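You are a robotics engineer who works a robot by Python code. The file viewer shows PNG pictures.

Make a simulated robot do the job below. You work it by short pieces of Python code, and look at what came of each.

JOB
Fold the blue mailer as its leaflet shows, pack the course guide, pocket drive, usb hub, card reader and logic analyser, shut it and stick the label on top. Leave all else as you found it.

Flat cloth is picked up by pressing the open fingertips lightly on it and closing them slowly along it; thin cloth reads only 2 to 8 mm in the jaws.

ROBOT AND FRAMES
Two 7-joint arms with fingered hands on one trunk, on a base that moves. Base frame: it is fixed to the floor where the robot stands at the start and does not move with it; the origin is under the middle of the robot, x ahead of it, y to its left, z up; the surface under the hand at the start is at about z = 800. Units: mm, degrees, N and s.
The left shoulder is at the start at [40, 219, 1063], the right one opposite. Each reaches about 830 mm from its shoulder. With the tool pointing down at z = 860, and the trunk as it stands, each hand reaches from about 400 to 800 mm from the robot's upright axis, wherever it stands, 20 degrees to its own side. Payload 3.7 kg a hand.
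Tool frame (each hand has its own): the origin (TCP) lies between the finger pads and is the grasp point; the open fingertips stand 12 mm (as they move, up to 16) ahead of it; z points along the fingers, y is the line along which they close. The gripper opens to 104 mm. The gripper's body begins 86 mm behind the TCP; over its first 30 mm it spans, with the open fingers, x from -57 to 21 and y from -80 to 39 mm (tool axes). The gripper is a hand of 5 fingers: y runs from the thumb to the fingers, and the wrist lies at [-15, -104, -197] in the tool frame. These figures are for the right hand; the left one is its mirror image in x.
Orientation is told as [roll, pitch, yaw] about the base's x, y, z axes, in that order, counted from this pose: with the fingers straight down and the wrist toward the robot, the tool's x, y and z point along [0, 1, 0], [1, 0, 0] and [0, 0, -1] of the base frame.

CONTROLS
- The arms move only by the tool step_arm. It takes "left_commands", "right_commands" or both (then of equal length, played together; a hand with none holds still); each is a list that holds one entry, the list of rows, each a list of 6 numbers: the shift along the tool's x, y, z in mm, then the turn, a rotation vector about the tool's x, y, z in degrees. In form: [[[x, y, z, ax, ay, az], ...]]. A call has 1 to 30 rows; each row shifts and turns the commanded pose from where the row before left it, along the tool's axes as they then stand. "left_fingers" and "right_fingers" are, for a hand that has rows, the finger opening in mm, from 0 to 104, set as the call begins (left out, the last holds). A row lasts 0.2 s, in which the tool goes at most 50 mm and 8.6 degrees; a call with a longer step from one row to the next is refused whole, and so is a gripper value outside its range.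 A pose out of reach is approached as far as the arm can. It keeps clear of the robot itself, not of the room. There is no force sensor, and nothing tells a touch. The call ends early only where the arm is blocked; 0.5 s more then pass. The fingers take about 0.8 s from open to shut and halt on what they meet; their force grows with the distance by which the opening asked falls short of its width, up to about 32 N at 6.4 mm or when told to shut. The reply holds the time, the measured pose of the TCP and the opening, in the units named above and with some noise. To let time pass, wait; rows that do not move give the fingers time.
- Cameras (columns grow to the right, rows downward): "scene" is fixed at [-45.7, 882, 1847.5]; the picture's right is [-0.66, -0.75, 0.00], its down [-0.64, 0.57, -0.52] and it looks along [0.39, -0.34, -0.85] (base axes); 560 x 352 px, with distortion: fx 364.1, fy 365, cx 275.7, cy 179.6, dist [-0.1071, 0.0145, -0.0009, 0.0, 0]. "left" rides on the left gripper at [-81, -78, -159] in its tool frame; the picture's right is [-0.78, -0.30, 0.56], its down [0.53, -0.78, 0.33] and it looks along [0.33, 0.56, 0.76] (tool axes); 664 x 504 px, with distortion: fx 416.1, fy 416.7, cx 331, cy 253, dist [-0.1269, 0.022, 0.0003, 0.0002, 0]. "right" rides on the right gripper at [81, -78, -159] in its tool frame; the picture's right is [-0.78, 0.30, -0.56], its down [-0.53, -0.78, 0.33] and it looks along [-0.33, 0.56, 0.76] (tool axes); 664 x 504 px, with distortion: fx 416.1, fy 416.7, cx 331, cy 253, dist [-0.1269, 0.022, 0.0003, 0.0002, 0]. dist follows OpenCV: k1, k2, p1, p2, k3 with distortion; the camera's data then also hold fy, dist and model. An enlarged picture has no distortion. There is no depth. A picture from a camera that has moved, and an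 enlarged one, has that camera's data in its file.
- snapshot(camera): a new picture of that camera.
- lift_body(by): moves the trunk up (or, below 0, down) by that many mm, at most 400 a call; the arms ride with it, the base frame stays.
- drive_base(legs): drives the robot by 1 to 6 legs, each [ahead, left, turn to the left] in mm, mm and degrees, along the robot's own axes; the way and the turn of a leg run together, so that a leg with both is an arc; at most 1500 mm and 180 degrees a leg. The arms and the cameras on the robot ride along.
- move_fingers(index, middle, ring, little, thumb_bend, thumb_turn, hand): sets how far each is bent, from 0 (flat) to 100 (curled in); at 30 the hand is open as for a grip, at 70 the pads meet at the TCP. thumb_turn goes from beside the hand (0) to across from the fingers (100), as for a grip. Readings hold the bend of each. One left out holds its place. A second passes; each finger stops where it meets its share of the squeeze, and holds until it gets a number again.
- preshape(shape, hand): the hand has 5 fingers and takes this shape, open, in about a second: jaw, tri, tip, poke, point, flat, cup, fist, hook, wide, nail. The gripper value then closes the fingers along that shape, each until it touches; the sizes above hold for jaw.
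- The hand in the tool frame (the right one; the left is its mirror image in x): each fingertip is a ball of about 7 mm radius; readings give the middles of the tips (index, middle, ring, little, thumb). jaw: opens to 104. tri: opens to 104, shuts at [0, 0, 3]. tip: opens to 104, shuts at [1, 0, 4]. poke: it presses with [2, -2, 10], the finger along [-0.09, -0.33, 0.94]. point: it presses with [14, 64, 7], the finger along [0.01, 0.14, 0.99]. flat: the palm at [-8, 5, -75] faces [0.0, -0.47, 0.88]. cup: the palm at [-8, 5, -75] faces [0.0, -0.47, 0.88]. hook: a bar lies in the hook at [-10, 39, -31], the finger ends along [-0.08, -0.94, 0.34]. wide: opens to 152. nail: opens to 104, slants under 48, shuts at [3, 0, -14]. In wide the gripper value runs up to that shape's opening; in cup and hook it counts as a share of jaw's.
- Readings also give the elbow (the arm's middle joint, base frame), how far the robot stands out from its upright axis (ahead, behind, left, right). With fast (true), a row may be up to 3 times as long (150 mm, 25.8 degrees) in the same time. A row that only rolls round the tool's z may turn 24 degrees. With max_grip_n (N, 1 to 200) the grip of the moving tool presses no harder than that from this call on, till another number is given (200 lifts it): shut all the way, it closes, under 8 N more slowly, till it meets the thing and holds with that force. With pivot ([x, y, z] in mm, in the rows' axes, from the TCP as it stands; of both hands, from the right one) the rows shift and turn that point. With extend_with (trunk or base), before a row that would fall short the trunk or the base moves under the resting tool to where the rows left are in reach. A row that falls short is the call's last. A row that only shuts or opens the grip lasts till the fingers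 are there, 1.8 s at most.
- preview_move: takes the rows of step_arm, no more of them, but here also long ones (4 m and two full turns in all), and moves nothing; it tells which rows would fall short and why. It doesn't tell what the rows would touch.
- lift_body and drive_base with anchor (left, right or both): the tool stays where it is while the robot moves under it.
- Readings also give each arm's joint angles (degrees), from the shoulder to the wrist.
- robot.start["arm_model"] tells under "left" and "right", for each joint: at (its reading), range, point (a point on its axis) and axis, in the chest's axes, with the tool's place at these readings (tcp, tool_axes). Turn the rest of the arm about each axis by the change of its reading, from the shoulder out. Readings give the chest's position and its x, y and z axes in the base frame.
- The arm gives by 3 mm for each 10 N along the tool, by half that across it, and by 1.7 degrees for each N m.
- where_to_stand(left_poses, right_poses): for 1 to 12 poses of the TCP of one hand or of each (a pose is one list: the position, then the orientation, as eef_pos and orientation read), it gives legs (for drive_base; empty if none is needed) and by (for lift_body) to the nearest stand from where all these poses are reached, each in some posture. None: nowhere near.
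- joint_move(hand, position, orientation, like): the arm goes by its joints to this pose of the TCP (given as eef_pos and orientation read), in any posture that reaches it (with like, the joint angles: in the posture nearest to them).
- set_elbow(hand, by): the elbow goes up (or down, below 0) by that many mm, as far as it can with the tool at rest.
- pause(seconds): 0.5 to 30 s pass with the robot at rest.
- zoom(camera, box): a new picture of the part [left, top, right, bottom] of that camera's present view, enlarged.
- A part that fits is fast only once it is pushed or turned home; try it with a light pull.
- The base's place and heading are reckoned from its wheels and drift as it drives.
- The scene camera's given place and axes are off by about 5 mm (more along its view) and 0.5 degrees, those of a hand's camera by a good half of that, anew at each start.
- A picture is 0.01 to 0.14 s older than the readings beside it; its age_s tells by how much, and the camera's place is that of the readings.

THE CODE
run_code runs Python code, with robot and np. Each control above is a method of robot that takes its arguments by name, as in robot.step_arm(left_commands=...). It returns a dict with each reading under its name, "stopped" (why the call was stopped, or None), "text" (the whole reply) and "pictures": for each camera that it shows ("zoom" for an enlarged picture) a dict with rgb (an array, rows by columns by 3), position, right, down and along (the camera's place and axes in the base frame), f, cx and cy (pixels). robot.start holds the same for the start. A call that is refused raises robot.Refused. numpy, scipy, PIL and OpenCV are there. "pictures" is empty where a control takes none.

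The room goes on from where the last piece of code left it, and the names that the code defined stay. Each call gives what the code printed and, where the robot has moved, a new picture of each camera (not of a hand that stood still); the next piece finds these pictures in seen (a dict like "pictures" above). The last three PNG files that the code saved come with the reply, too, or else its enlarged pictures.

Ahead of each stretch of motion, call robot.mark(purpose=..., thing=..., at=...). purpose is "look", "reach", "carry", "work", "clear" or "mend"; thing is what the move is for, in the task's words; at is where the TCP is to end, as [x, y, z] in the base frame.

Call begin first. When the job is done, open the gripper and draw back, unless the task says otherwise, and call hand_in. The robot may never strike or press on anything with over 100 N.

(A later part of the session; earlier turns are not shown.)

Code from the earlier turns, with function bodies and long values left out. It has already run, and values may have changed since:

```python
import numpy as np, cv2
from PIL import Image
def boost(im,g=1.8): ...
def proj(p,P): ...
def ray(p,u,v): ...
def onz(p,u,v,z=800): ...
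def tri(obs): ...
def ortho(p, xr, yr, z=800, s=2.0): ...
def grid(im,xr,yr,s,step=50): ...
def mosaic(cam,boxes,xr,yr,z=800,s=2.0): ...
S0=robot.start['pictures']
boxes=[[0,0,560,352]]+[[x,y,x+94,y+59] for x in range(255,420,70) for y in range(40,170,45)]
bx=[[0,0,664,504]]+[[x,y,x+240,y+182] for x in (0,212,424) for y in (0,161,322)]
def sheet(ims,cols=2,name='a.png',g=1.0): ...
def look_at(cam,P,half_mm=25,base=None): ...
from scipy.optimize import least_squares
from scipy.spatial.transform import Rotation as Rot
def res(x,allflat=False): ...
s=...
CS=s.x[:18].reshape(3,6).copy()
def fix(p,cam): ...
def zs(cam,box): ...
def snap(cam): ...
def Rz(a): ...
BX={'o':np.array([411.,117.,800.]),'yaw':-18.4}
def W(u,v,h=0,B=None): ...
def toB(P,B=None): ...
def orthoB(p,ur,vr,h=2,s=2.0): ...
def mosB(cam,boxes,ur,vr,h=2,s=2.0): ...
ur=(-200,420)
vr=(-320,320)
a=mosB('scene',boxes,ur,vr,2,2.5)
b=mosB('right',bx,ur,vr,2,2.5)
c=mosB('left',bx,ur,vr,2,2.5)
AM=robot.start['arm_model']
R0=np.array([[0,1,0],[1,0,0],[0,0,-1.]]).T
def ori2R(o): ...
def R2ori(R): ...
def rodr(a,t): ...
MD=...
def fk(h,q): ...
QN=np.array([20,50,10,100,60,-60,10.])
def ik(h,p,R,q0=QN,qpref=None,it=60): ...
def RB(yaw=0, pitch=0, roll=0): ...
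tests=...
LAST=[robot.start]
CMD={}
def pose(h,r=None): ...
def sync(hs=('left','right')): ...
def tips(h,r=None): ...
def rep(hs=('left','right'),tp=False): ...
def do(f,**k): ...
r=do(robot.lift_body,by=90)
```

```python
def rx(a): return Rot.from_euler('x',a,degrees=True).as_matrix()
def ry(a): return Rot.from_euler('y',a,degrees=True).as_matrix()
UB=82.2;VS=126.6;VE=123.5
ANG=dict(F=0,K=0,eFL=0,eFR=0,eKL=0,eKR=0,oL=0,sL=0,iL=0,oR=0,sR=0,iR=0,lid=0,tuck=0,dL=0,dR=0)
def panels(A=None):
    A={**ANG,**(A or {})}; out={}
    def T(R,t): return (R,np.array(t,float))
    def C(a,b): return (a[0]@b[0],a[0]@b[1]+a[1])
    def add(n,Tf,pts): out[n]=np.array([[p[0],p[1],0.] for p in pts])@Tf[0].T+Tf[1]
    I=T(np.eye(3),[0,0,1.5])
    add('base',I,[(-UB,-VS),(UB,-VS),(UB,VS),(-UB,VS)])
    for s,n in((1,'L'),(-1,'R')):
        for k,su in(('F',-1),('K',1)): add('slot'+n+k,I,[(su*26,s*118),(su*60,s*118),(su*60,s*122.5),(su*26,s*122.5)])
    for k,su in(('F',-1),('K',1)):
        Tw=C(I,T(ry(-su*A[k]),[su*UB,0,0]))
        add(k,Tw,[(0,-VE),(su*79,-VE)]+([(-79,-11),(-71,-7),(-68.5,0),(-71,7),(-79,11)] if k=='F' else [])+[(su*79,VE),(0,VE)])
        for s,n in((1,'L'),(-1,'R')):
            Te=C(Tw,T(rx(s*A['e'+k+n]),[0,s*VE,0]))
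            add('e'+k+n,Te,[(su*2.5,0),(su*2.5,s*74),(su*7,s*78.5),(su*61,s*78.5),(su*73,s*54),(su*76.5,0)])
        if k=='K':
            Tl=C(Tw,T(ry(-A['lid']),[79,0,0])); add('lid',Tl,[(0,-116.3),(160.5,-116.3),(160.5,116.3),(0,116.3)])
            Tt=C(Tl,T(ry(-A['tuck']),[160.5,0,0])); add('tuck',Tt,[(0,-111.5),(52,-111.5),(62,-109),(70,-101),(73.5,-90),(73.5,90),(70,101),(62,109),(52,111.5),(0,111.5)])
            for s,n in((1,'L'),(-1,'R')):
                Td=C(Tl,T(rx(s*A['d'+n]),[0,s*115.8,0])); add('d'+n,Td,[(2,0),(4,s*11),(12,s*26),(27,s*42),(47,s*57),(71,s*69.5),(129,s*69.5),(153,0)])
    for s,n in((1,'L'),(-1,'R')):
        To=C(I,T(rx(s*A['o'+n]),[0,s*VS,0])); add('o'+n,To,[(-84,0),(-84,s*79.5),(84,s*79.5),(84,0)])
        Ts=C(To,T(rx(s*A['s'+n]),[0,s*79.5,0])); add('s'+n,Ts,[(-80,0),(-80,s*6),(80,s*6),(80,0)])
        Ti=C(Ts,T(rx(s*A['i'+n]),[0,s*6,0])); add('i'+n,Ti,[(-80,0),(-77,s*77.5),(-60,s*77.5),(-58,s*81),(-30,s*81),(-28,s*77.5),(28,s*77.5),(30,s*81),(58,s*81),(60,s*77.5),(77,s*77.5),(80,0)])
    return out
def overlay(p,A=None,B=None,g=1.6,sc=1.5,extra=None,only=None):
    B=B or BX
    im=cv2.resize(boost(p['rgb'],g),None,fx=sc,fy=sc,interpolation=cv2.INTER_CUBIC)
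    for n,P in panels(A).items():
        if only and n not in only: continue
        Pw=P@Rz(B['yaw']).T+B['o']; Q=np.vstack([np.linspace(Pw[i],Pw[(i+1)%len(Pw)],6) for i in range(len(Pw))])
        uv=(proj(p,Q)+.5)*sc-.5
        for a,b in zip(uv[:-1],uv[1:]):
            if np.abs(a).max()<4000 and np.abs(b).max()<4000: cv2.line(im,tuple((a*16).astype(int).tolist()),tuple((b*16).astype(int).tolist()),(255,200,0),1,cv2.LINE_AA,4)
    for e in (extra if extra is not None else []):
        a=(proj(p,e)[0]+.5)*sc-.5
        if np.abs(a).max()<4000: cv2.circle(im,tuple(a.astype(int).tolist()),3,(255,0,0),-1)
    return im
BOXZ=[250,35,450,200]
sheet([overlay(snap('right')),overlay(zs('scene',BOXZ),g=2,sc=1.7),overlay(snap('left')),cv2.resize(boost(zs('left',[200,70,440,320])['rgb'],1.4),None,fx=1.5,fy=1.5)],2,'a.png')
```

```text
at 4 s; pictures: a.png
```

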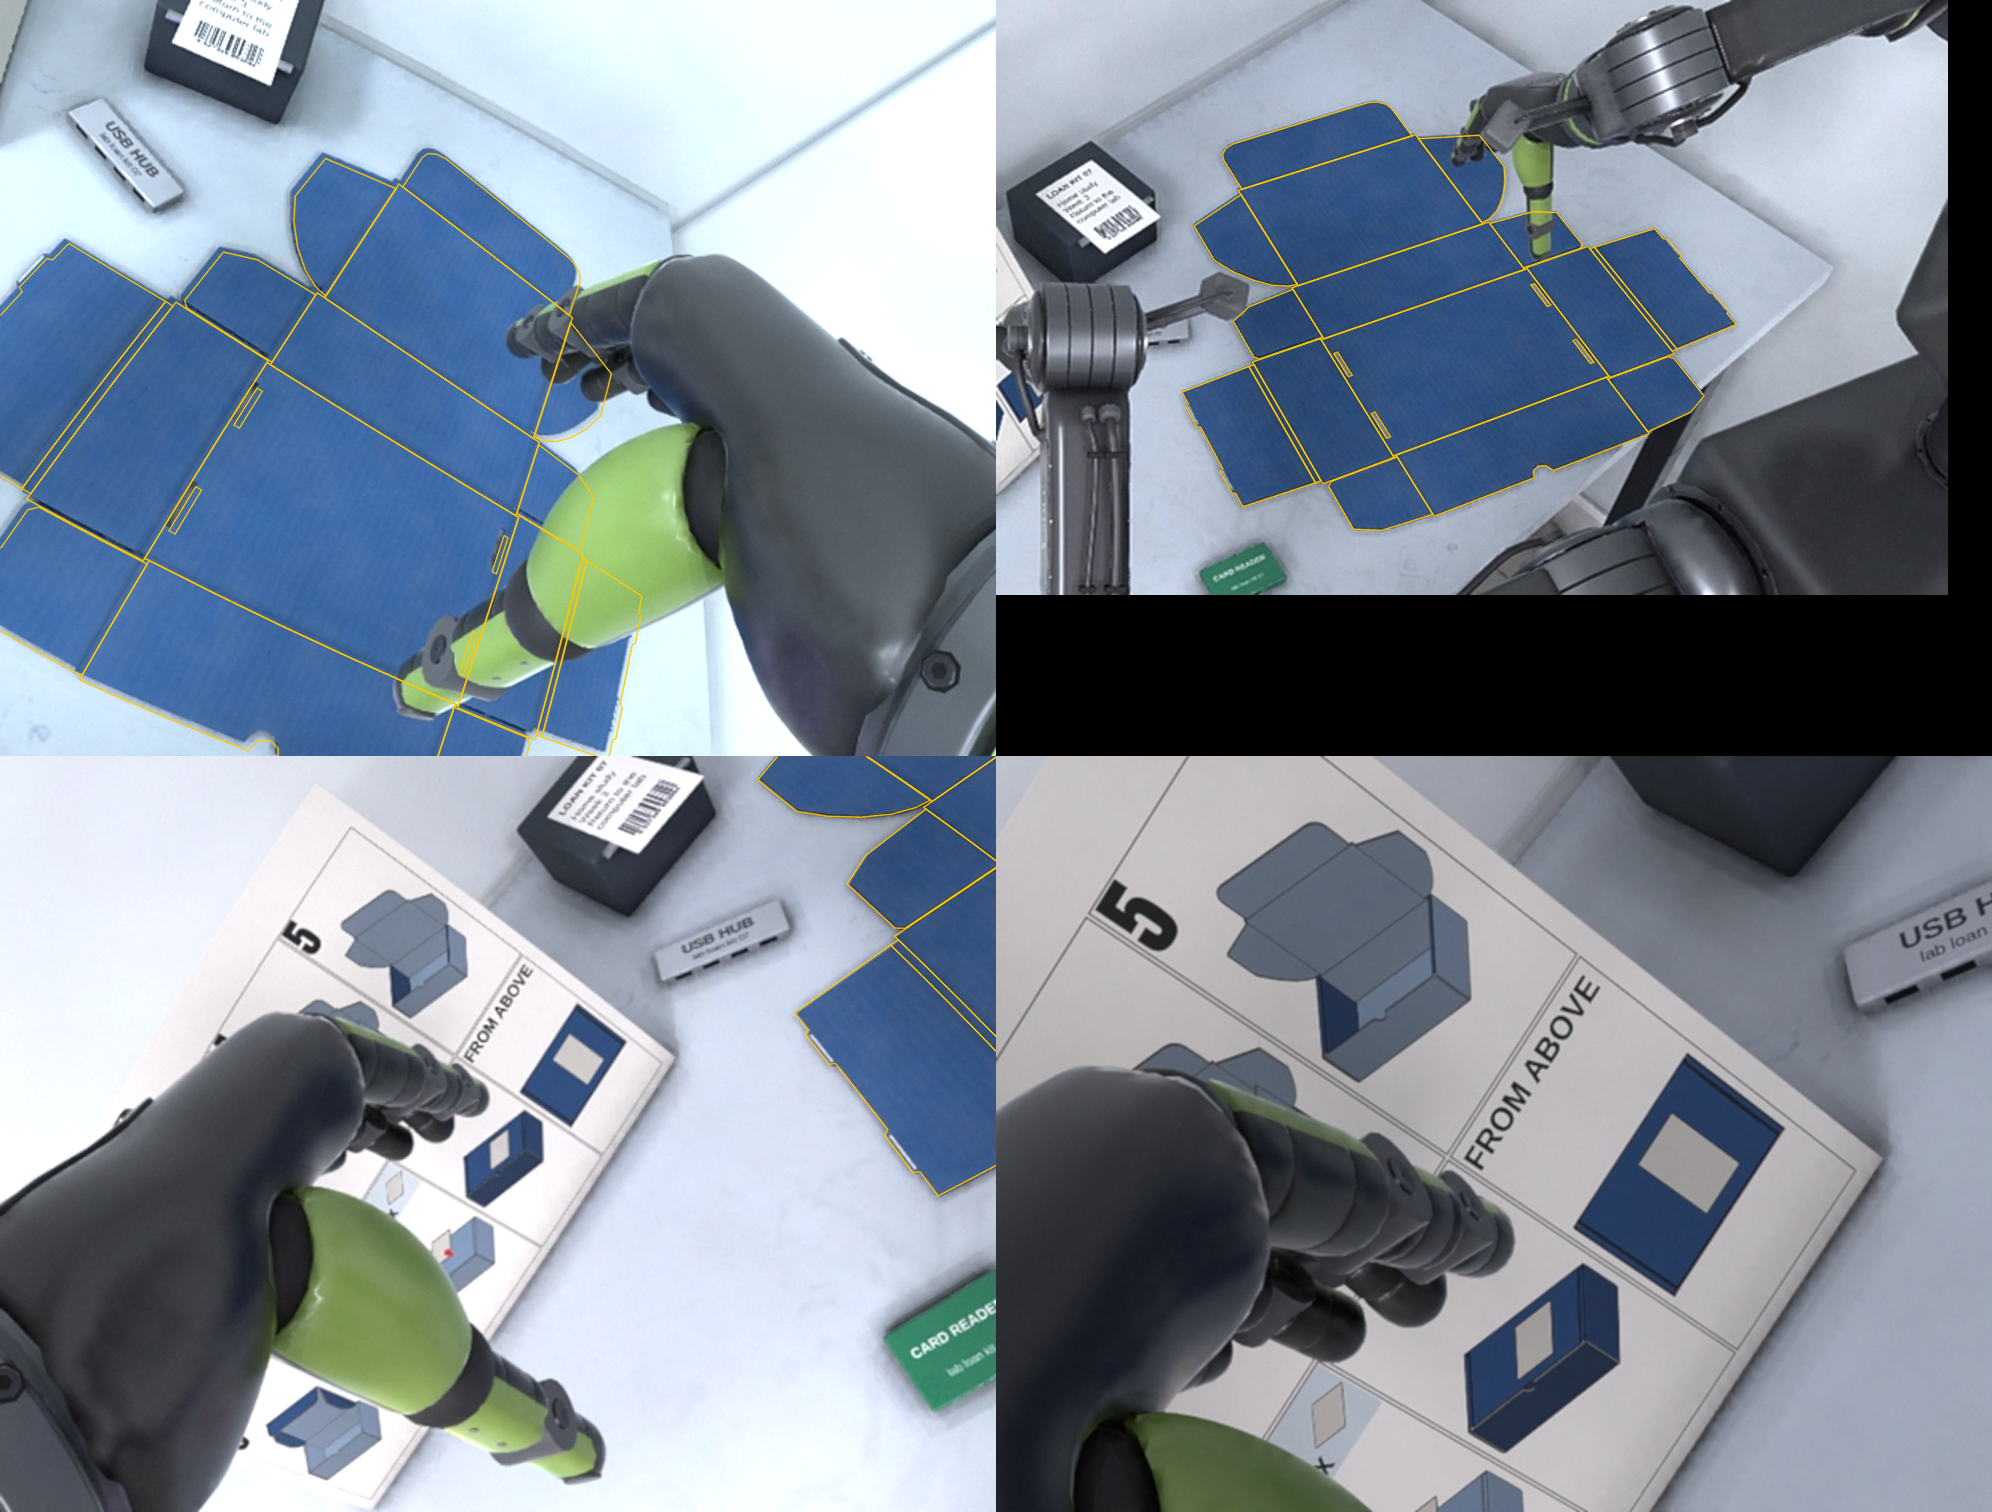

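```python
from scipy.spatial.transform import Slerp
def WP(p,R): return (W(*p),Rz(BX['yaw'])@R)
def chestT():
    r=LAST[0]; return np.array(r['chest position']),np.array(r['chest axes']).T
def ikW(h,P,q0=None,**k):
    c,Rc=chestT(); q,e,pts=ik(h,Rc.T@(P[0]-c),Rc.T@P[1],QN if q0 is None else q0,**k); return q,e,pts@Rc.T+c
def dense(start,way,n=24):
    out=[start]
    for a,b in zip([start]+list(way[:-1]),way):
        sl=Slerp([0,1],Rot.from_matrix([a[1],b[1]]))
        for t in np.linspace(0,1,n+1)[1:]: out.append((a[0]+(b[0]-a[0])*t,sl(t).as_matrix()))
    return out
def cost(D,v,w):
    return np.r_[0,np.cumsum([max(np.linalg.norm(b[0]-a[0])/v,np.degrees(Rot.from_matrix(a[1].T@b[1]).magnitude())/w,1e-6) for a,b in zip(D[:-1],D[1:])])]
def resample(D,c,n):
    out=[]
    for t in np.linspace(0,c[-1],n+1)[1:]:
        i=min(np.searchsorted(c,t-1e-12),len(D)-1); i=max(i,1); f=np.clip((t-c[i-1])/(c[i]-c[i-1]),0,1)
        a,b=D[i-1],D[i]; out.append((a[0]+(b[0]-a[0])*f,a[1]@Rot.from_rotvec(Rot.from_matrix(a[1].T@b[1]).as_rotvec()*f).as_matrix()))
    return out
def torows(start,ps):
    rows=[];a=start
    for b in ps:
        rows.append([float(x) for x in np.r_[a[1].T@(b[0]-a[0]),np.degrees(Rot.from_matrix(a[1].T@b[1]).as_rotvec())]]);a=b
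    return rows
def plan(L=None,R=None,v=35,w=7,nmin=1):
    ways={h:x for h,x in(('left',L),('right',R)) if x is not None}
    Ds={h:dense(CMD[h],x) for h,x in ways.items()}; cs={h:cost(D,v,w) for h,D in Ds.items()}
    n=max(nmin,int(np.ceil(max(c[-1] for c in cs.values())-1e-3)))
    return {h:resample(Ds[h],cs[h],n) for h in ways}
def play(ps,gl=None,gr=None,**kw):
    n=len(next(iter(ps.values()))); k=int(np.ceil(n/30)); m=int(np.ceil(n/k))
    for i in range(0,n,m):
        a=dict(kw)
        for h in ps: a[h+'_commands']=[torows(CMD[h],ps[h][i:i+m])]
        if gl is not None and i==0: a['left_fingers']=gl
        if gr is not None and i==0: a['right_fingers']=gr
        r=do(robot.step_arm,**a)
        for h in ps: CMD[h]=ps[h][min(i+m,n)-1]
        if r['stopped']:
            print('STOPPED',r['stopped']); print(r['text'][:600]); rep(tuple(ps)); sync(tuple(ps)); return False
    return True
def go(L=None,R=None,gl=None,gr=None,v=35,w=7,nmin=1,**kw):
    if gl is not None and L is None: L=[CMD['left']]
    if gr is not None and R is None: R=[CMD['right']]
    return play(plan(L,R,v,w,nmin),gl,gr,**kw)
def prev(L=None,R=None,v=35,w=7):
    ps=plan(L,R,v,w); n=len(next(iter(ps.values())))
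    if n>30: ps=plan(L,R,v*n/29,w*n/29)
    r=robot.preview_move(**{h+'_commands':[torows(CMD[h],ps[h])] for h in ps}); print('PREVIEW',n,r['text'][:700])
def mark(pur,thing,P): robot.mark(purpose=pur,thing=thing,at=[float(x) for x in (P[0] if isinstance(P,tuple) else P)])
PR=WP((-160,-70,100),RB(15,25)); PL=WP((-10,60,70),RB(-90))
for h,P in(('right',PR),('right',WP((-160,-70,15),RB(15,25))),('right',WP((-50,-70,70),RB(15,-10))),('left',PL)):
    q,e,pts=ikW(h,P); print(h,q.round(),round(e,1),pts[3].round(),toB(pts[3]).round())
prev(L=[PL])
```

```text
right [-10.  19. -40. 144. -21. -78.  26.] 70.5 [-144.  -21.  851.] [-482. -306.   51.]
right [-12.  31. -47. 140. -30. -61.  46.] 0.0 [-167.  -76.  876.] [-487. -366.   76.]
right [ 76.  36. -88. 116.  53. -78.  68.] 0.0 [ 115. -192. 1091.] [-183. -387.  291.]
left [ 63.  33. -66.  90.  91. -69. -42.] 0.0 [ 346.  537. 1035.] [-194.  378.  235.]
PREVIEW 13 every row is in reach
left fingertips at the last pose, as now bent (base frame): [[395.0, 124.0, 870.0], [411.0, 118.0, 869.0], [427.0, 111.0, 873.0], [442.0, 110.0, 892.0], [438.0, 233.0, 871.0]]
at 4 s; pictures: scene
```

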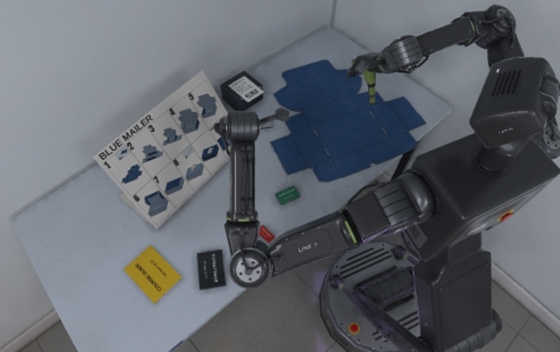

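```python
for dz,du in((0,0),(70,0),(0,70),(70,50)):
  print('dz',dz,'du',du)
  for yaw,pitch,v in((0,20,-60),(20,20,-60),(40,20,-60),(30,15,-20),(0,30,-110)):
    o=[]
    for hh in(15,70):
        P=WP((-160+du,v,hh-dz),RB(yaw,pitch)); q,e,pts=ikW('right',P); o.append((q.round().astype(int).tolist(),round(e)))
    print('  ',yaw,pitch,v,o,toB(pts[3]).round()-[du,0,-dz])
```

```text
dz 0 du 0
   0 20 -60 [([-14, 13, -47, 137, -42, -75, 42], 0), ([-13, 4, -46, 144, -41, -83, 29], 0)] [-503. -226.   41.]
   20 20 -60 [([-8, 29, -45, 140, -18, -65, 37], 0), ([-5, 23, -41, 144, -12, -78, 28], 34)] [-456. -327.   56.]
   40 20 -60 [([-5, 39, -37, 138, 12, -52, 18], 0), ([5, 42, -40, 144, 16, -62, 25], 19)] [-405. -419.  112.]
   30 15 -20 [([2, 26, -49, 137, -5, -71, 29], 0), ([14, 26, -52, 144, 1, -85, 34], 1)] [-363. -341.   73.]
   0 30 -110 [([-17, 30, -47, 138, -50, -66, 61], 0), ([-18, 23, -44, 144, -45, -71, 46], 28)] [-522. -329.   67.]
dz 70 du 0
   0 20 -60 [([-13, 19, -50, 125, -45, -68, 58], 0), ([-14, 15, -47, 134, -42, -73, 46], 0)] [-508. -282.  119.]
   20 20 -60 [([-11, 31, -46, 128, -25, -52, 45], 0), ([-9, 30, -45, 138, -19, -62, 39], 0)] [-472. -363.  143.]
   40 20 -60 [([-12, 35, -36, 127, 10, -38, 11], 0), ([-7, 38, -37, 136, 11, -49, 16], 0)] [-459. -402.  166.]
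   30 15 -20 [([-4, 27, -49, 126, -10, -56, 32], 0), ([0, 26, -49, 135, -6, -68, 29], 0)] [-428. -344.  133.]
   0 30 -110 [([-18, 31, -49, 125, -57, -59, 75], 0), ([-17, 30, -48, 135, -52, -64, 64], 0)] [-515. -364.  151.]
dz 0 du 70
   0 20 -60 [([-2, 11, -42, 129, -31, -76, 40], 0), ([1, 5, -39, 135, -29, -85, 30], 0)] [-495. -230.   36.]
   20 20 -60 [([3, 27, -41, 131, -6, -65, 34], 0), ([12, 27, -42, 138, -1, -77, 35], 0)] [-441. -350.   74.]
   40 20 -60 [([7, 35, -36, 128, 23, -52, 12], 0), ([17, 40, -40, 134, 26, -59, 22], 0)] [-424. -411.  119.]
   30 15 -20 [([16, 27, -49, 127, 6, -68, 32], 0), ([32, 32, -58, 133, 13, -77, 44], 0)] [-357. -372.  125.]
   0 30 -110 [([-9, 23, -39, 131, -37, -62, 52], 0), ([-7, 18, -36, 139, -31, -70, 39], 0)] [-535. -304.   49.]
dz 70 du 50
   0 20 -60 [([-6, 17, -46, 120, -37, -67, 54], 0), ([-6, 13, -43, 129, -34, -74, 43], 0)] [-513. -273.  111.]
   20 20 -60 [([-5, 27, -42, 123, -16, -51, 38], 0), ([-2, 27, -41, 132, -11, -62, 35], 0)] [-487. -349.  135.]
   40 20 -60 [([-4, 32, -34, 120, 19, -40, 5], 0), ([1, 35, -35, 129, 20, -50, 12], 0)] [-472. -388.  157.]
   30 15 -20 [([4, 25, -47, 120, -2, -55, 28], 0), ([10, 26, -48, 128, 2, -66, 30], 0)] [-432. -344.  139.]
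   0 30 -110 [([-13, 26, -43, 121, -49, -54, 68], 0), ([-12, 25, -41, 131, -42, -61, 57], 0)] [-540. -341.  135.]
at 4 s; pictures: none, as the robot has not moved
```

```python
def jm(h,P,like=None):
    a=dict(hand=h,position=[float(x) for x in P[0]],orientation=[float(x) for x in R2ori(P[1])])
    if like is not None: a['like']=[float(x) for x in like]
    r=do(robot.joint_move,**a); CMD[h]=P
    if r['stopped'] or np.linalg.norm(pose(h)[0]-P[0])>5: print(r['text'][:300]); sync((h,))
PR=WP((-150,-60,75),RB(20,20))
mark('reach','blue mailer',PR)
do(robot.lift_body,by=62); sync()
do(robot.preshape,shape='nail',hand='right')
q,e,pts=ikW('right',PR); print(q.round(),e)
jm('right',PR,q); rep(tp=True)
```

```text
[ -7.  29. -44. 139. -16. -65.  37.] 1.1205215156705808e-13
t 12.1 stopped None chest [-46.1, 274.1, 1214.4]
left B [-82.5 436.8 311.1] err [-0.8 -0.7  1.5] 0.1 gap 103.8 q [ 11  73  22 116  74 -92  19] elbow [ 186  749 1134]
   tipsB [[-24.5, 431.2, 308.0], [-23.1, 447.8, 307.0], [-22.3, 464.7, 311.1], [-25.0, 480.6, 330.0], [-142.0, 436.9, 308.8]] 
   tipsT [[-5.7, 58.0, 3.0], [10.9, 59.4, 4.0], [27.8, 60.3, -0.2], [43.7, 57.6, -19.1], [0.2, -59.5, 2.4]] [30.0, 30.0, 30.0, 30.0, 30.0, 97.0]
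right B [-150.   -60.9   74.4] err [ 0.  -0.9 -0.6] 0.2 gap 97.7 q [ -6  30 -44 139 -16 -65  38] elbow [-138  -81  934]
   tipsB [[-98.3, -42.2, 92.1], [-166.1, -75.6, 117.2], [-166.0, -92.6, 123.4], [-164.9, -104.5, 130.3], [-202.4, -79.8, 52.2]] 
   tipsT [[-0.2, 57.7, 2.3], [-8.4, -4.3, -47.1], [-24.4, -7.5, -54.9], [-36.0, -8.0, -62.4], [0.2, -60.0, 1.7]] [31.0, 93.0, 95.0, 96.0, 30.0, 97.0]
at 12 s; pictures: scene, right, left
```

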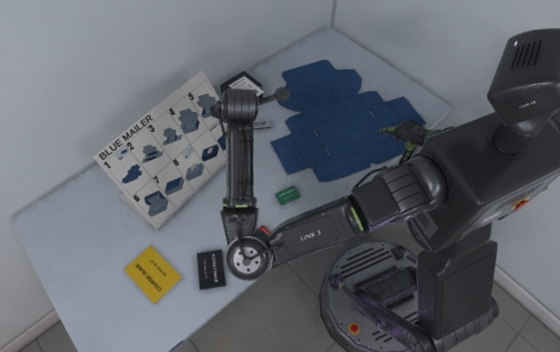

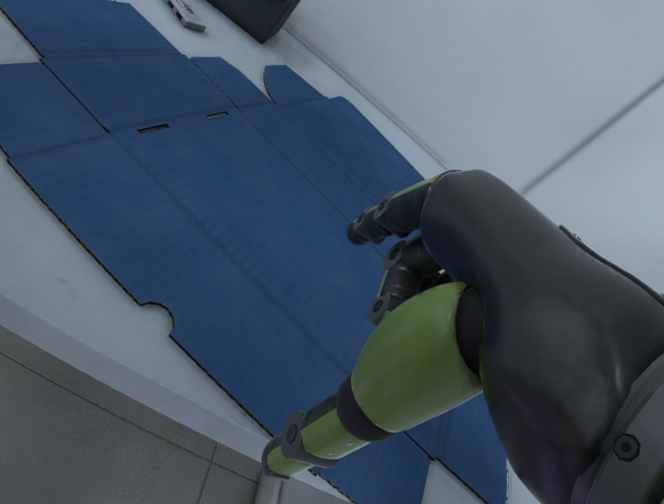

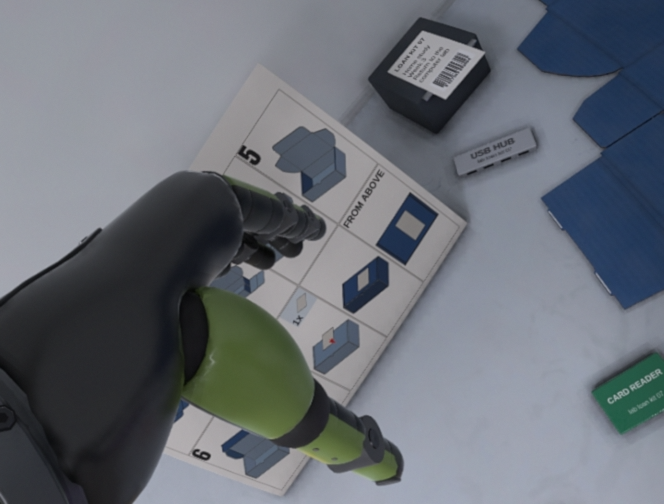

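```python
PL=WP((-10,62,40),RB(-90))
mark('reach','blue mailer',PL)
go(L=[WP((-30,200,170),RB(-60)),PL],R=[WP((-152,-50,60),RB(20,20))],gl=60,gr=42,v=45,w=8)
rep(tp=True)
pr=snap('right');pl=snap('left')
tr=tips('right')
def zat(cam,P,half,base=None):
    p=look_at(cam,P,half,base if base is not None else snap(cam)); return p
ims=[overlay(pr,sc=1,extra=tr),overlay(pl,sc=1,extra=np.vstack([tr,tips('left')]))]
for c in('right','left'):
    p=zat(c,(tr[0]+tr[4])/2,30)
    if p is not None: ims.append(overlay(p,sc=1,extra=tr,only=['F']))
sheet(ims,2,'a.png')
```

```text
t 16.2 stopped None chest [-46.3, 273.1, 1214.4]
left B [-11.1  59.2  42.4] err [-1.1 -2.8  2.4] 0.2 gap 60.4 q [ 42  23 -45  84  72 -77 -53] elbow [ 293  506 1003]
   tipsB [[-17.1, 21.4, 38.4], [0.1, 22.1, 39.0], [15.9, 21.2, 42.6], [30.2, 23.5, 53.0], [-10.9, 97.3, 39.7]] 
   tipsT [[-6.0, 37.8, 4.0], [11.2, 37.1, 3.4], [27.1, 38.0, -0.1], [41.4, 35.6, -10.5], [0.1, -38.1, 2.7]] [47.0, 47.0, 47.0, 48.0, 47.0, 100.0]
right B [-151.4  -51.4   59.9] err [ 0.6 -1.4 -0.1] 0.1 gap 41.7 q [ -7  28 -46 136 -19 -63  38] elbow [-142  -73  929]
   tipsB [[-132.4, -41.8, 82.6], [-167.4, -66.2, 102.7], [-167.1, -84.5, 110.0], [-165.3, -96.0, 115.5], [-182.4, -61.3, 64.1]] 
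   tipsT [[2.5, 27.7, -14.0], [-8.4, -4.1, -47.1], [-25.7, -7.3, -56.0], [-37.1, -7.5, -62.0], [1.4, -29.0, -15.1]] [63.0, 93.0, 95.0, 96.0, 42.0, 100.0]
at 16 s; pictures: scene, right, left, a.png
```

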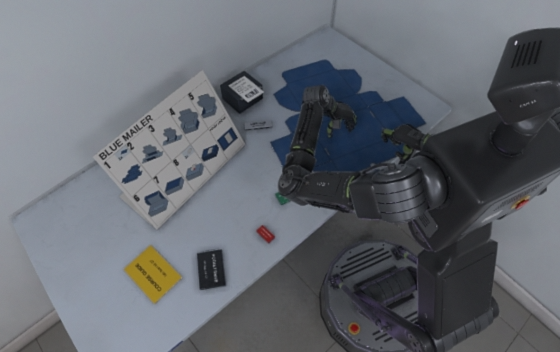

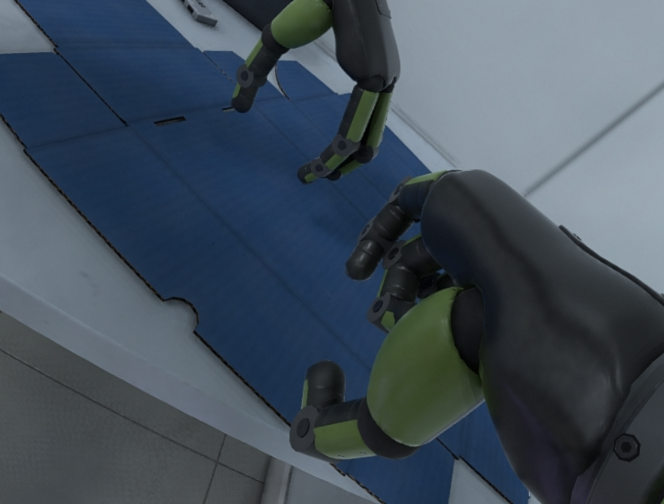

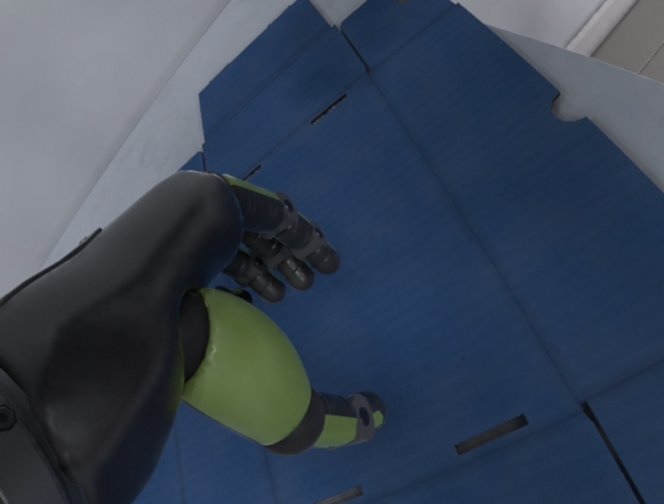

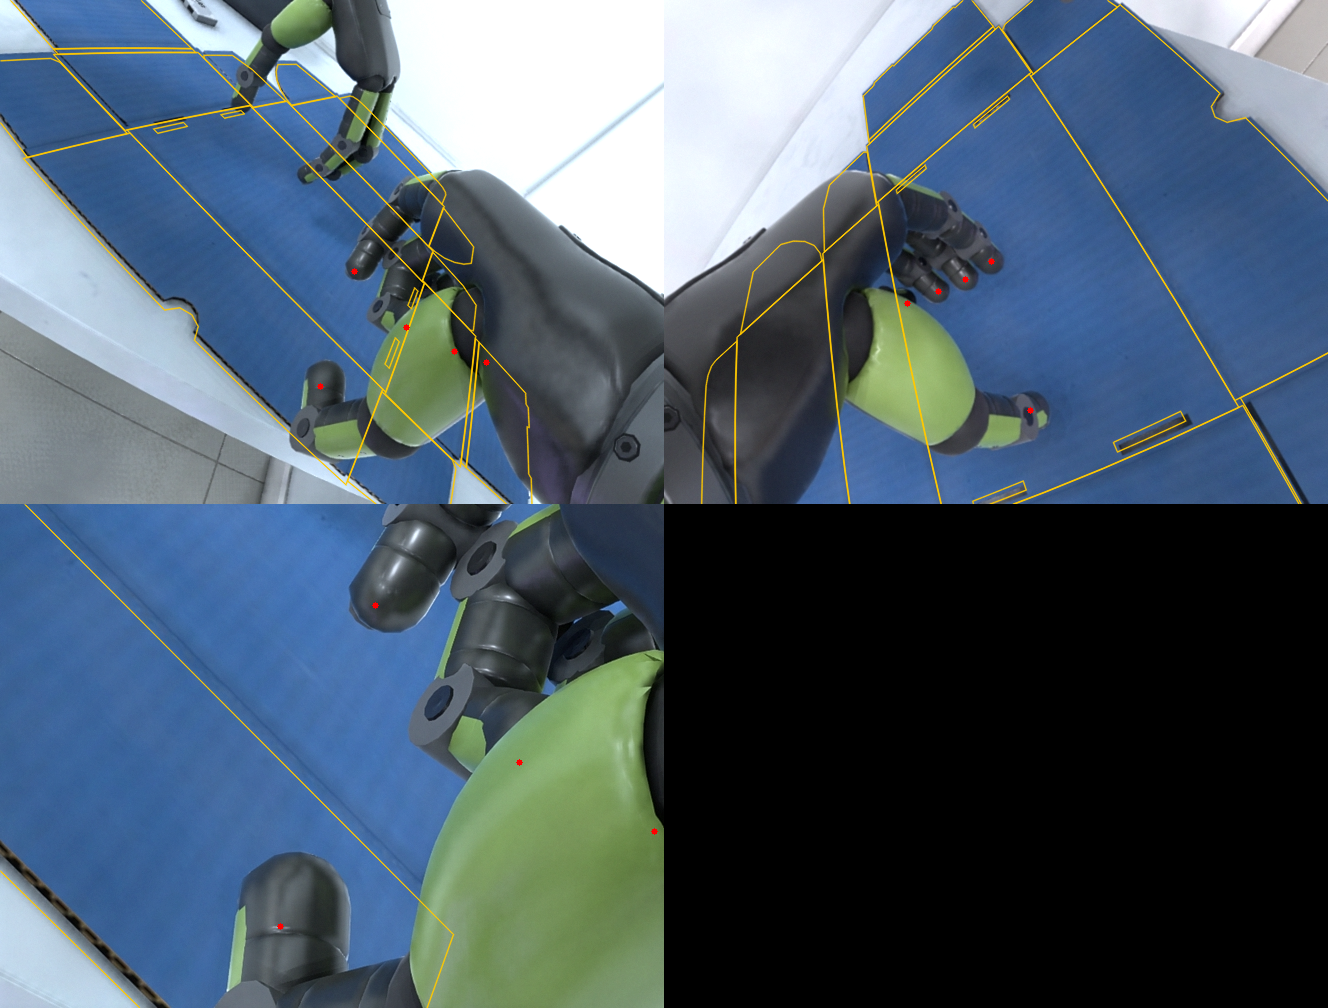

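```python
def onplaneT(h,p,u,v,x,r=None):
    P,R=pose(h,r); o=R.T@(p['position']-P); d=R.T@ray(p,u,v); return o+d*(x-o[0])/d[0]
zr=zs('right',[260,340,400,470]); zsn=zat('scene',tr[4],35); zi=zs('right',[330,200,440,300])
zl=zat('right',tips('left')[4],25); zl2=zat('right',tips('left')[0],25)
def tgrid(h,p,x,yr,zr_,g=2.0,step=5):
    im=np.ascontiguousarray(boost(p['rgb'],g)); P,R=pose(h)
    for y in range(yr[0],yr[1]+1,step):
        for z in range(zr_[0],zr_[1]+1,step):
            a=proj(p,P+R@np.array([x,y,z]))[0]
            if np.abs(a).max()<3000:
                cv2.circle(im,tuple(a.round().astype(int).tolist()),2 if (y%10==0 and z%10==0) else 1,(255,0,0),-1)
                if y%10==0 and z%10==0: cv2.putText(im,f'{y},{z}',tuple((a+3).round().astype(int).tolist()),0,0.35,(255,255,0),1)
    return im
sheet([tgrid('right',zr,1.4,(-60,-10),(-40,10)),cv2.resize(tgrid('right',zsn,1.4,(-60,40),(-40,10),2.5),None,fx=1.18,fy=1.18),tgrid('right',zi,2.5,(10,60),(-40,10)),tgrid('left',zl,0,(-60,-20),(-30,20)),tgrid('left',zl2,-6,(20,60),(-30,20))],3,'a.png')
```

```text
at 16 s; pictures: a.png
```

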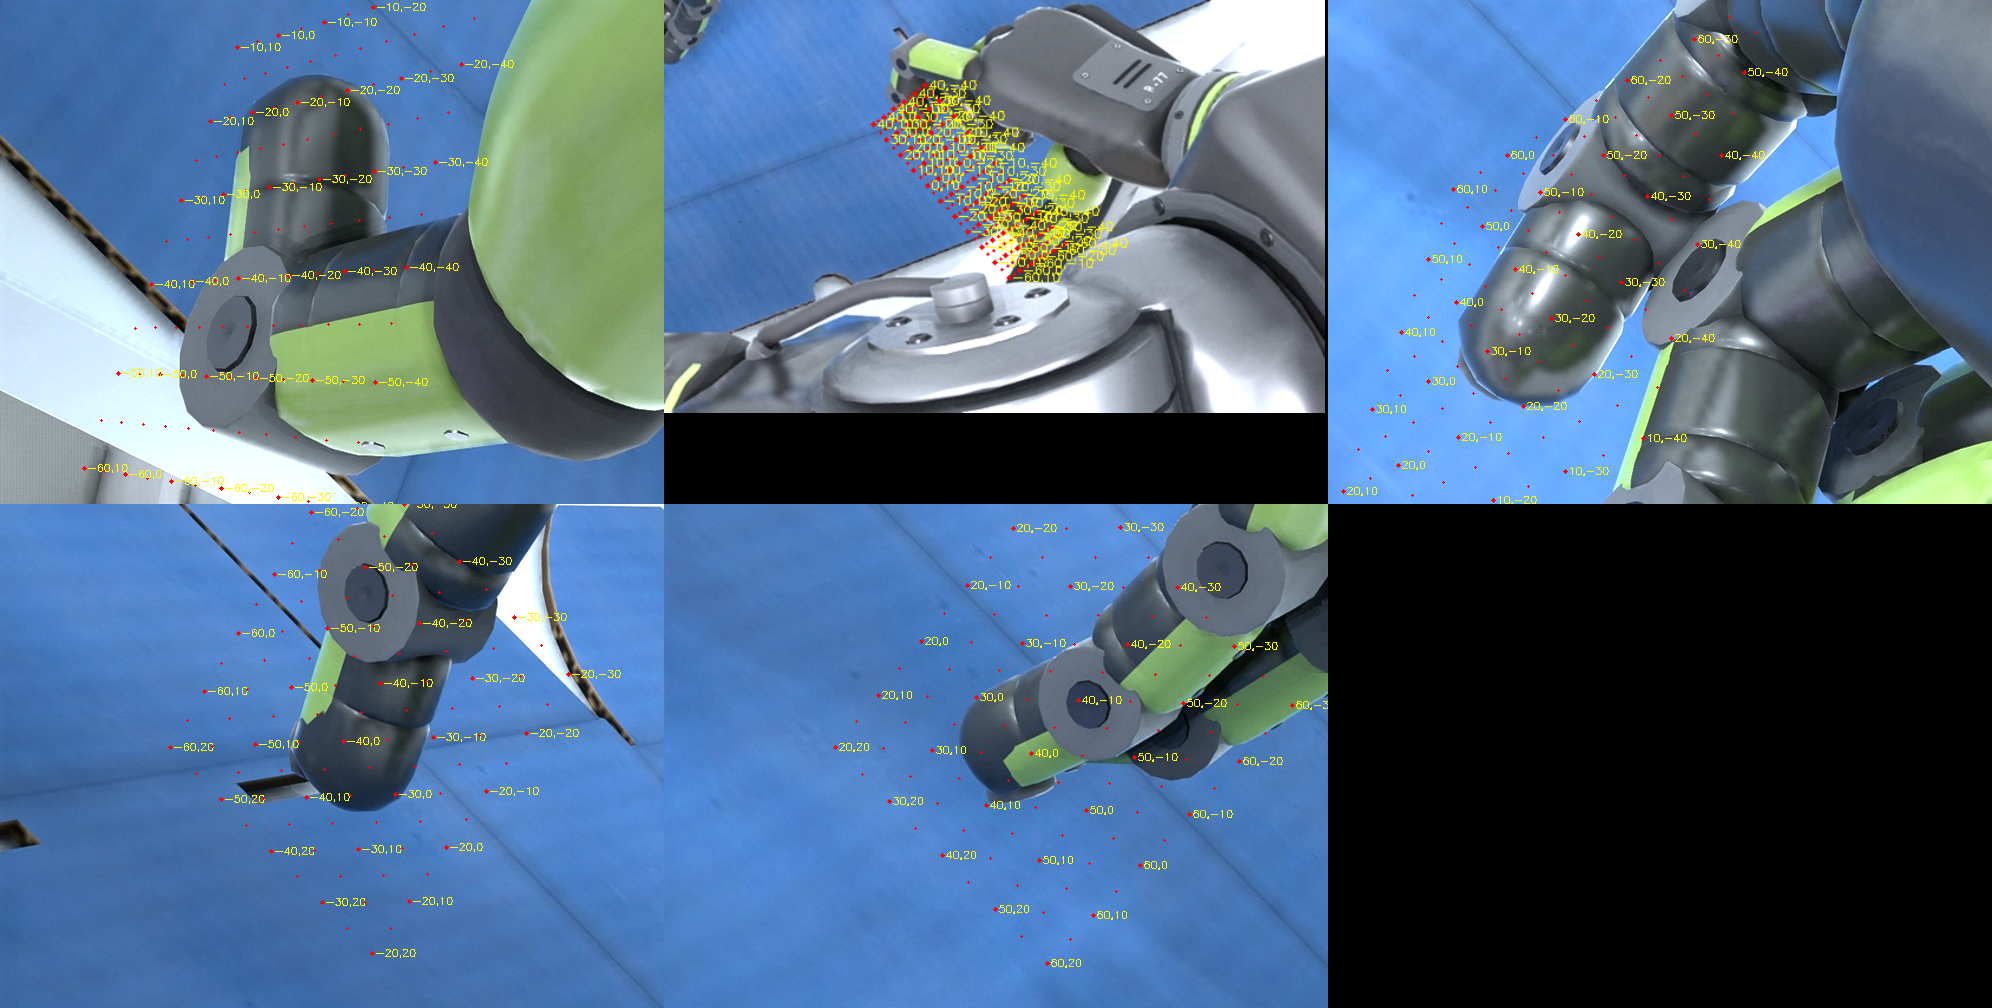

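```python
ur=(-220,100);vr=(-320,160)
a=mosB('left',bx,ur,vr,2,3); b=mosB('right',bx,ur,vr,2,3)
def drawB(im,ur,vr,s,A=None):
    im=np.ascontiguousarray(im)
    for n,P in panels(A).items():
        q=np.stack([(vr[1]-P[:,1])*s,(ur[1]-P[:,0])*s],1)
        cv2.polylines(im,[(q*16).astype(np.int32)],True,(255,200,0),1,cv2.LINE_AA,4)
    return im
Image.fromarray(grid(drawB(boost(a,2),ur,vr,3),ur,vr,3,40)).save('a.png');Image.fromarray(grid(drawB(boost(b,2),ur,vr,3),ur,vr,3,40)).save('b.png')
```

```text
at 16 s; pictures: a.png, b.png
```

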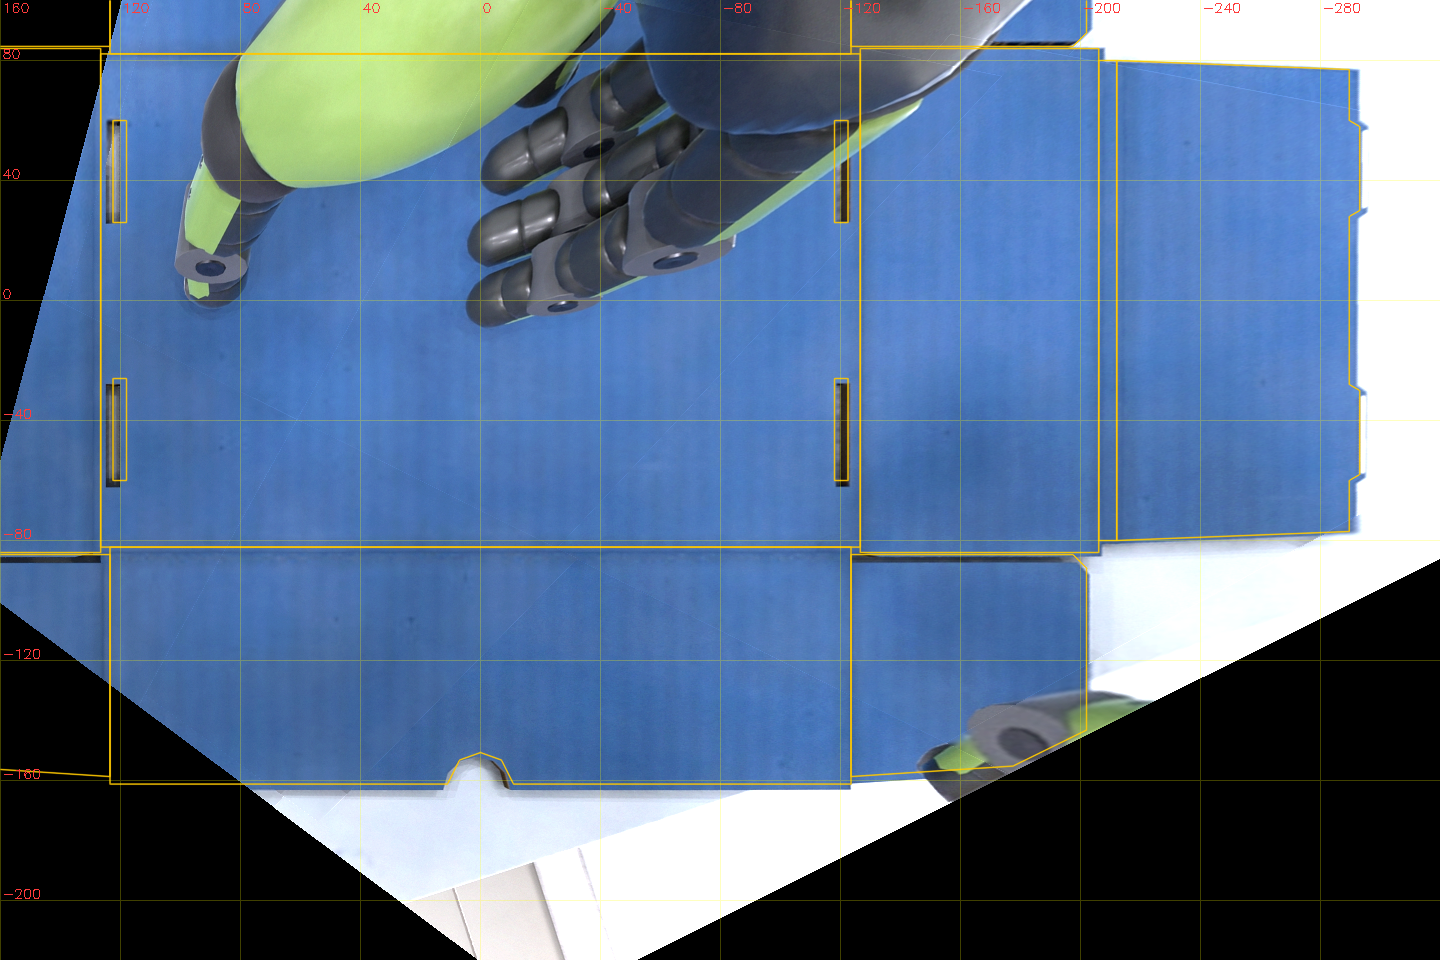

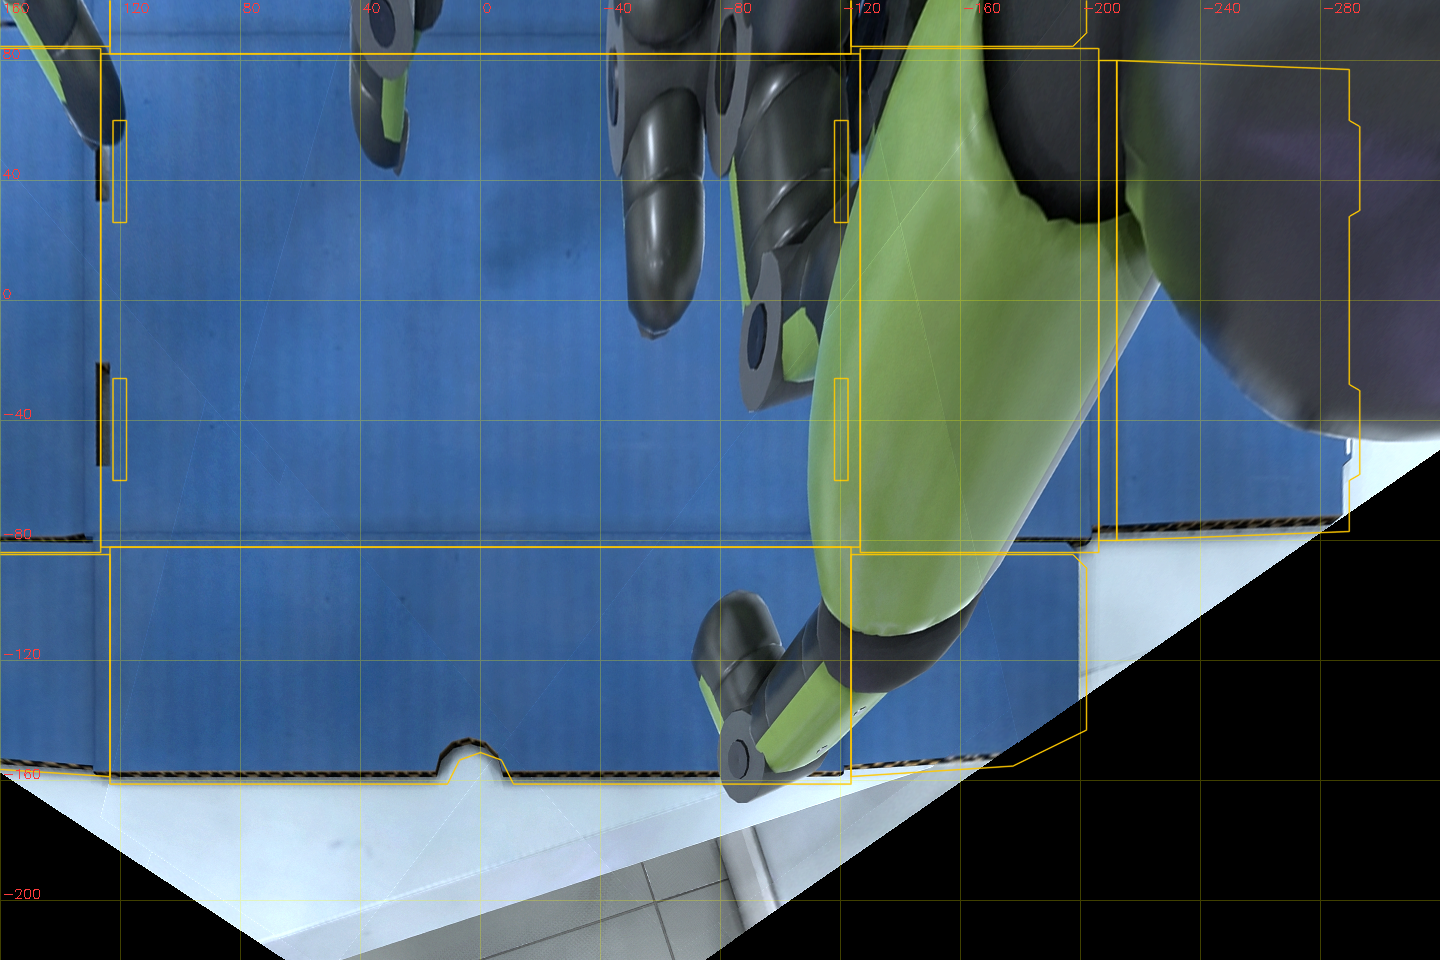

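```python
from scipy.ndimage import map_coordinates, gaussian_filter
CAMC={'left':np.zeros(6),'right':np.zeros(6),'scene':np.zeros(6)}
def corr(p,c):
    # c: shift (camera axes, mm) and turn (camera axes, deg)
    q=dict(p); M=np.array([p['right'],p['down'],p['along']]).T
    U,_,Vt=np.linalg.svd(M); M=U@Vt
    q['position']=p['position']+M@c[:3]; M=M@Rot.from_rotvec(np.radians(c[3:])).as_matrix()
    q['right'],q['down'],q['along']=M.T; return q
def outline_pts(A=None,step=8,only=None):
    # free edges of panels: (name, i, t)
    E=[]; PP=panels(A)
    for n,P in PP.items():
        if only and n not in only: continue
        if n=='base' or n.startswith('slot') or n in('sL','sR','K','lid','oL','oR'): continue
        idx=range(len(P)-1)
        if n=='F': idx=[1,6]
        if n[0]=='e': idx=[2,3,4]
        if n[0]=='i': idx=[0,1,5,9,10]
        if n=='tuck': idx=[0,4,8]
        if n[0]=='d': idx=[3,4,5,6]
        for i in idx:
            L=np.linalg.norm(P[i+1]-P[i]); k=max(1,int(L/step))
            for t in (np.arange(k)+.5)/k: E.append((n,i,t))
    return E
def epts(E,PP,B):
    X=np.array([PP[n][i]*(1-t)+PP[n][(i+1)%len(PP[n])]*t for n,i,t in E]); D=np.array([PP[n][(i+1)%len(PP[n])]-PP[n][i] for n,i,t in E]); D/=np.linalg.norm(D,axis=1)[:,None]
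    Cc=np.array([PP[n].mean(0) for n,i,t in E]); R=Rz(B['yaw']).T
    return X@R+B['o'],D@R,Cc@R+B['o']
def find_edges(p,E,PP,B,N=12):
    X,D,Cc=epts(E,PP,B); a=proj(p,X); t=proj(p,X+D)-a; t/=np.linalg.norm(t,axis=1)[:,None]+1e-9
    nn=np.stack([t[:,1],-t[:,0]],1); ins=proj(p,X+(Cc-X)*0.05)-a; nn*=-np.sign((nn*ins).sum(1))[:,None]
    im=p['rgb'].astype(float); bl=gaussian_filter(im[...,2]-im[...,0],0.7); rat=bl/(gaussian_filter(im[...,2]+im[...,0],0.7)+1); lum=im.mean(2); H,Wd=bl.shape
    ss=np.arange(-N-5,N+5.01,0.5); out=[]
    for k in range(len(E)):
        q=a[k]+ss[:,None]*nn[k]
        if q.min()<1 or q[:,0].max()>Wd-2 or q[:,1].max()>H-2: continue
        f=np.mean([map_coordinates(bl,[(q+t[k]*o)[:,1],(q+t[k]*o)[:,0]],order=1) for o in(-1,0,1)],0); rr=map_coordinates(rat,[q[:,1],q[:,0]],order=1); ll=map_coordinates(lum,[q[:,1],q[:,0]],order=1)
        g=f[:-4]-f[4:]; j=np.argmax(g[8:-8])+8+2
        i0=f[j-8:j-4].mean(); o0=f[j+3:j+6].mean()
        if rr[j-8:j-4].mean()<0.33 or i0-o0<0.45*i0 or ll[min(j+10,len(ss)-1):].max()<1.2*ll[j-8:j-4].mean(): continue
        mid=(i0+o0)/2; seg=f[j-4:j+5]; w=np.where((seg[:-1]>=mid)&(seg[1:]<mid))[0]
        if len(w)!=1: continue
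        w=w[0]; s_=ss[j-4+w]+0.5*(seg[w]-mid)/(seg[w]-seg[w+1])
        out.append((k,a[k]+s_*nn[k],nn[k]))
    return out
raw=lambda cam:robot.snapshot(camera=cam)['pictures'][cam]
VIEWS=[('right',S0['right'],0),('left',S0['left'],0),('right',raw('right'),1),('left',raw('left'),1)]
# fingertip ball centres seen in own camera (tool frame position, pixel)
E=outline_pts(); PP0=panels()
def unpack(x):
    Bs=[{'o':BX['o']+[x[12+3*k],x[13+3*k],x[18]],'yaw':BX['yaw']+x[14+3*k]} for k in(0,1)]
    return {'right':x[:6],'left':x[6:12]},Bs,1+x[19]/100
x=np.zeros(20)
for it in range(3):
    Cc,Bs,sc_=unpack(x); PP={n:P*[sc_,sc_,1] for n,P in PP0.items()}
    M=[find_edges(corr(p,Cc[c]),E,PP,Bs[k],12 if it==0 else 5) for c,p,k in VIEWS]
    def rs(x):
        Cc,Bs,sc_=unpack(x); PP={n:P*[sc_,sc_,1] for n,P in PP0.items()}; r=[]
        for (c,p,k),m in zip(VIEWS,M):
            X,_,_=epts([E[i] for i,_,_ in m],PP,Bs[k]); a=proj(corr(p,Cc[c]),X)
            r+=list(((a-np.array([q for _,q,_ in m]))*np.array([n for _,_,n in m])).sum(1)/2.0)
        return np.r_[r,x[:3]/2,x[3:6]/.3,x[6:9]/2,x[9:12]/.3,(x[12:14]-x[15:17])/4,x[18]/4,x[19]/1]
    s_=least_squares(rs,x,loss='soft_l1'); x=s_.x; print([len(m) for m in M],np.sqrt(np.mean(s_.fun**2))*2,x.round(2))
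print(np.sqrt(np.diag(np.linalg.inv(s_.jac.T@s_.jac))).round(2))
```

```text
[94, 58, 76, 44] 0.9337774715563061 [ 0.19  0.02 -1.23 -0.11 -0.06  0.04  1.06  0.55  1.17 -0.06 -0.17  0.01
 -0.56  2.65 -0.08 -0.25  4.06 -0.07  4.28 -1.47]
[96, 59, 84, 45] 0.8495319746770673 [ 0.17 -0.15 -1.02 -0.11 -0.07  0.06  0.89  0.57  1.15 -0.08 -0.16  0.01
 -0.58  2.73 -0.07 -0.05  4.2  -0.08  4.22 -1.45]
[96, 59, 83, 46] 0.8419619450753855 [ 0.19 -0.04 -1.06 -0.11 -0.07  0.06  0.96  0.51  1.17 -0.07 -0.16  0.02
 -0.58  2.7  -0.08 -0.19  4.12 -0.08  4.22 -1.47]
[1.49 1.46 1.33 0.16 0.17 0.16 1.58 1.46 1.55 0.22 0.19 0.2  1.02 0.89
 0.22 1.29 1.18 0.25 1.86 0.45]
at 16 s; pictures: none, as the robot has not moved
```

```python
sync()
def shiftB(h,d,base=None):
    P=base or CMD[h]; return (P[0]+Rz(BX['yaw'])@np.array(d,float),P[1])
mark('work','blue mailer',shiftB('left',(0,0,-30)))
go(L=[shiftB('left',(0,0,-28))],v=10); rep(('left',),True)
```

```text
t 17.3 stopped None chest [-46.2, 273.1, 1214.4]
left B [-11.2  61.   15.3] err [-0.2  1.7  0.9] 0.0 gap 60.4 q [ 40  22 -46  80  72 -75 -56] elbow [288 505 992]
   tipsB [[-17.3, 23.2, 11.3], [-0.1, 23.8, 11.9], [15.8, 22.9, 15.5], [30.1, 25.3, 25.9], [-11.1, 99.1, 12.6]] 
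   tipsT [[-6.0, 37.8, 4.0], [11.2, 37.1, 3.4], [27.1, 38.0, -0.1], [41.4, 35.6, -10.5], [0.1, -38.1, 2.7]] [47.0, 47.0, 47.0, 48.0, 47.0, 100.0]
at 17 s; pictures: scene, left
```

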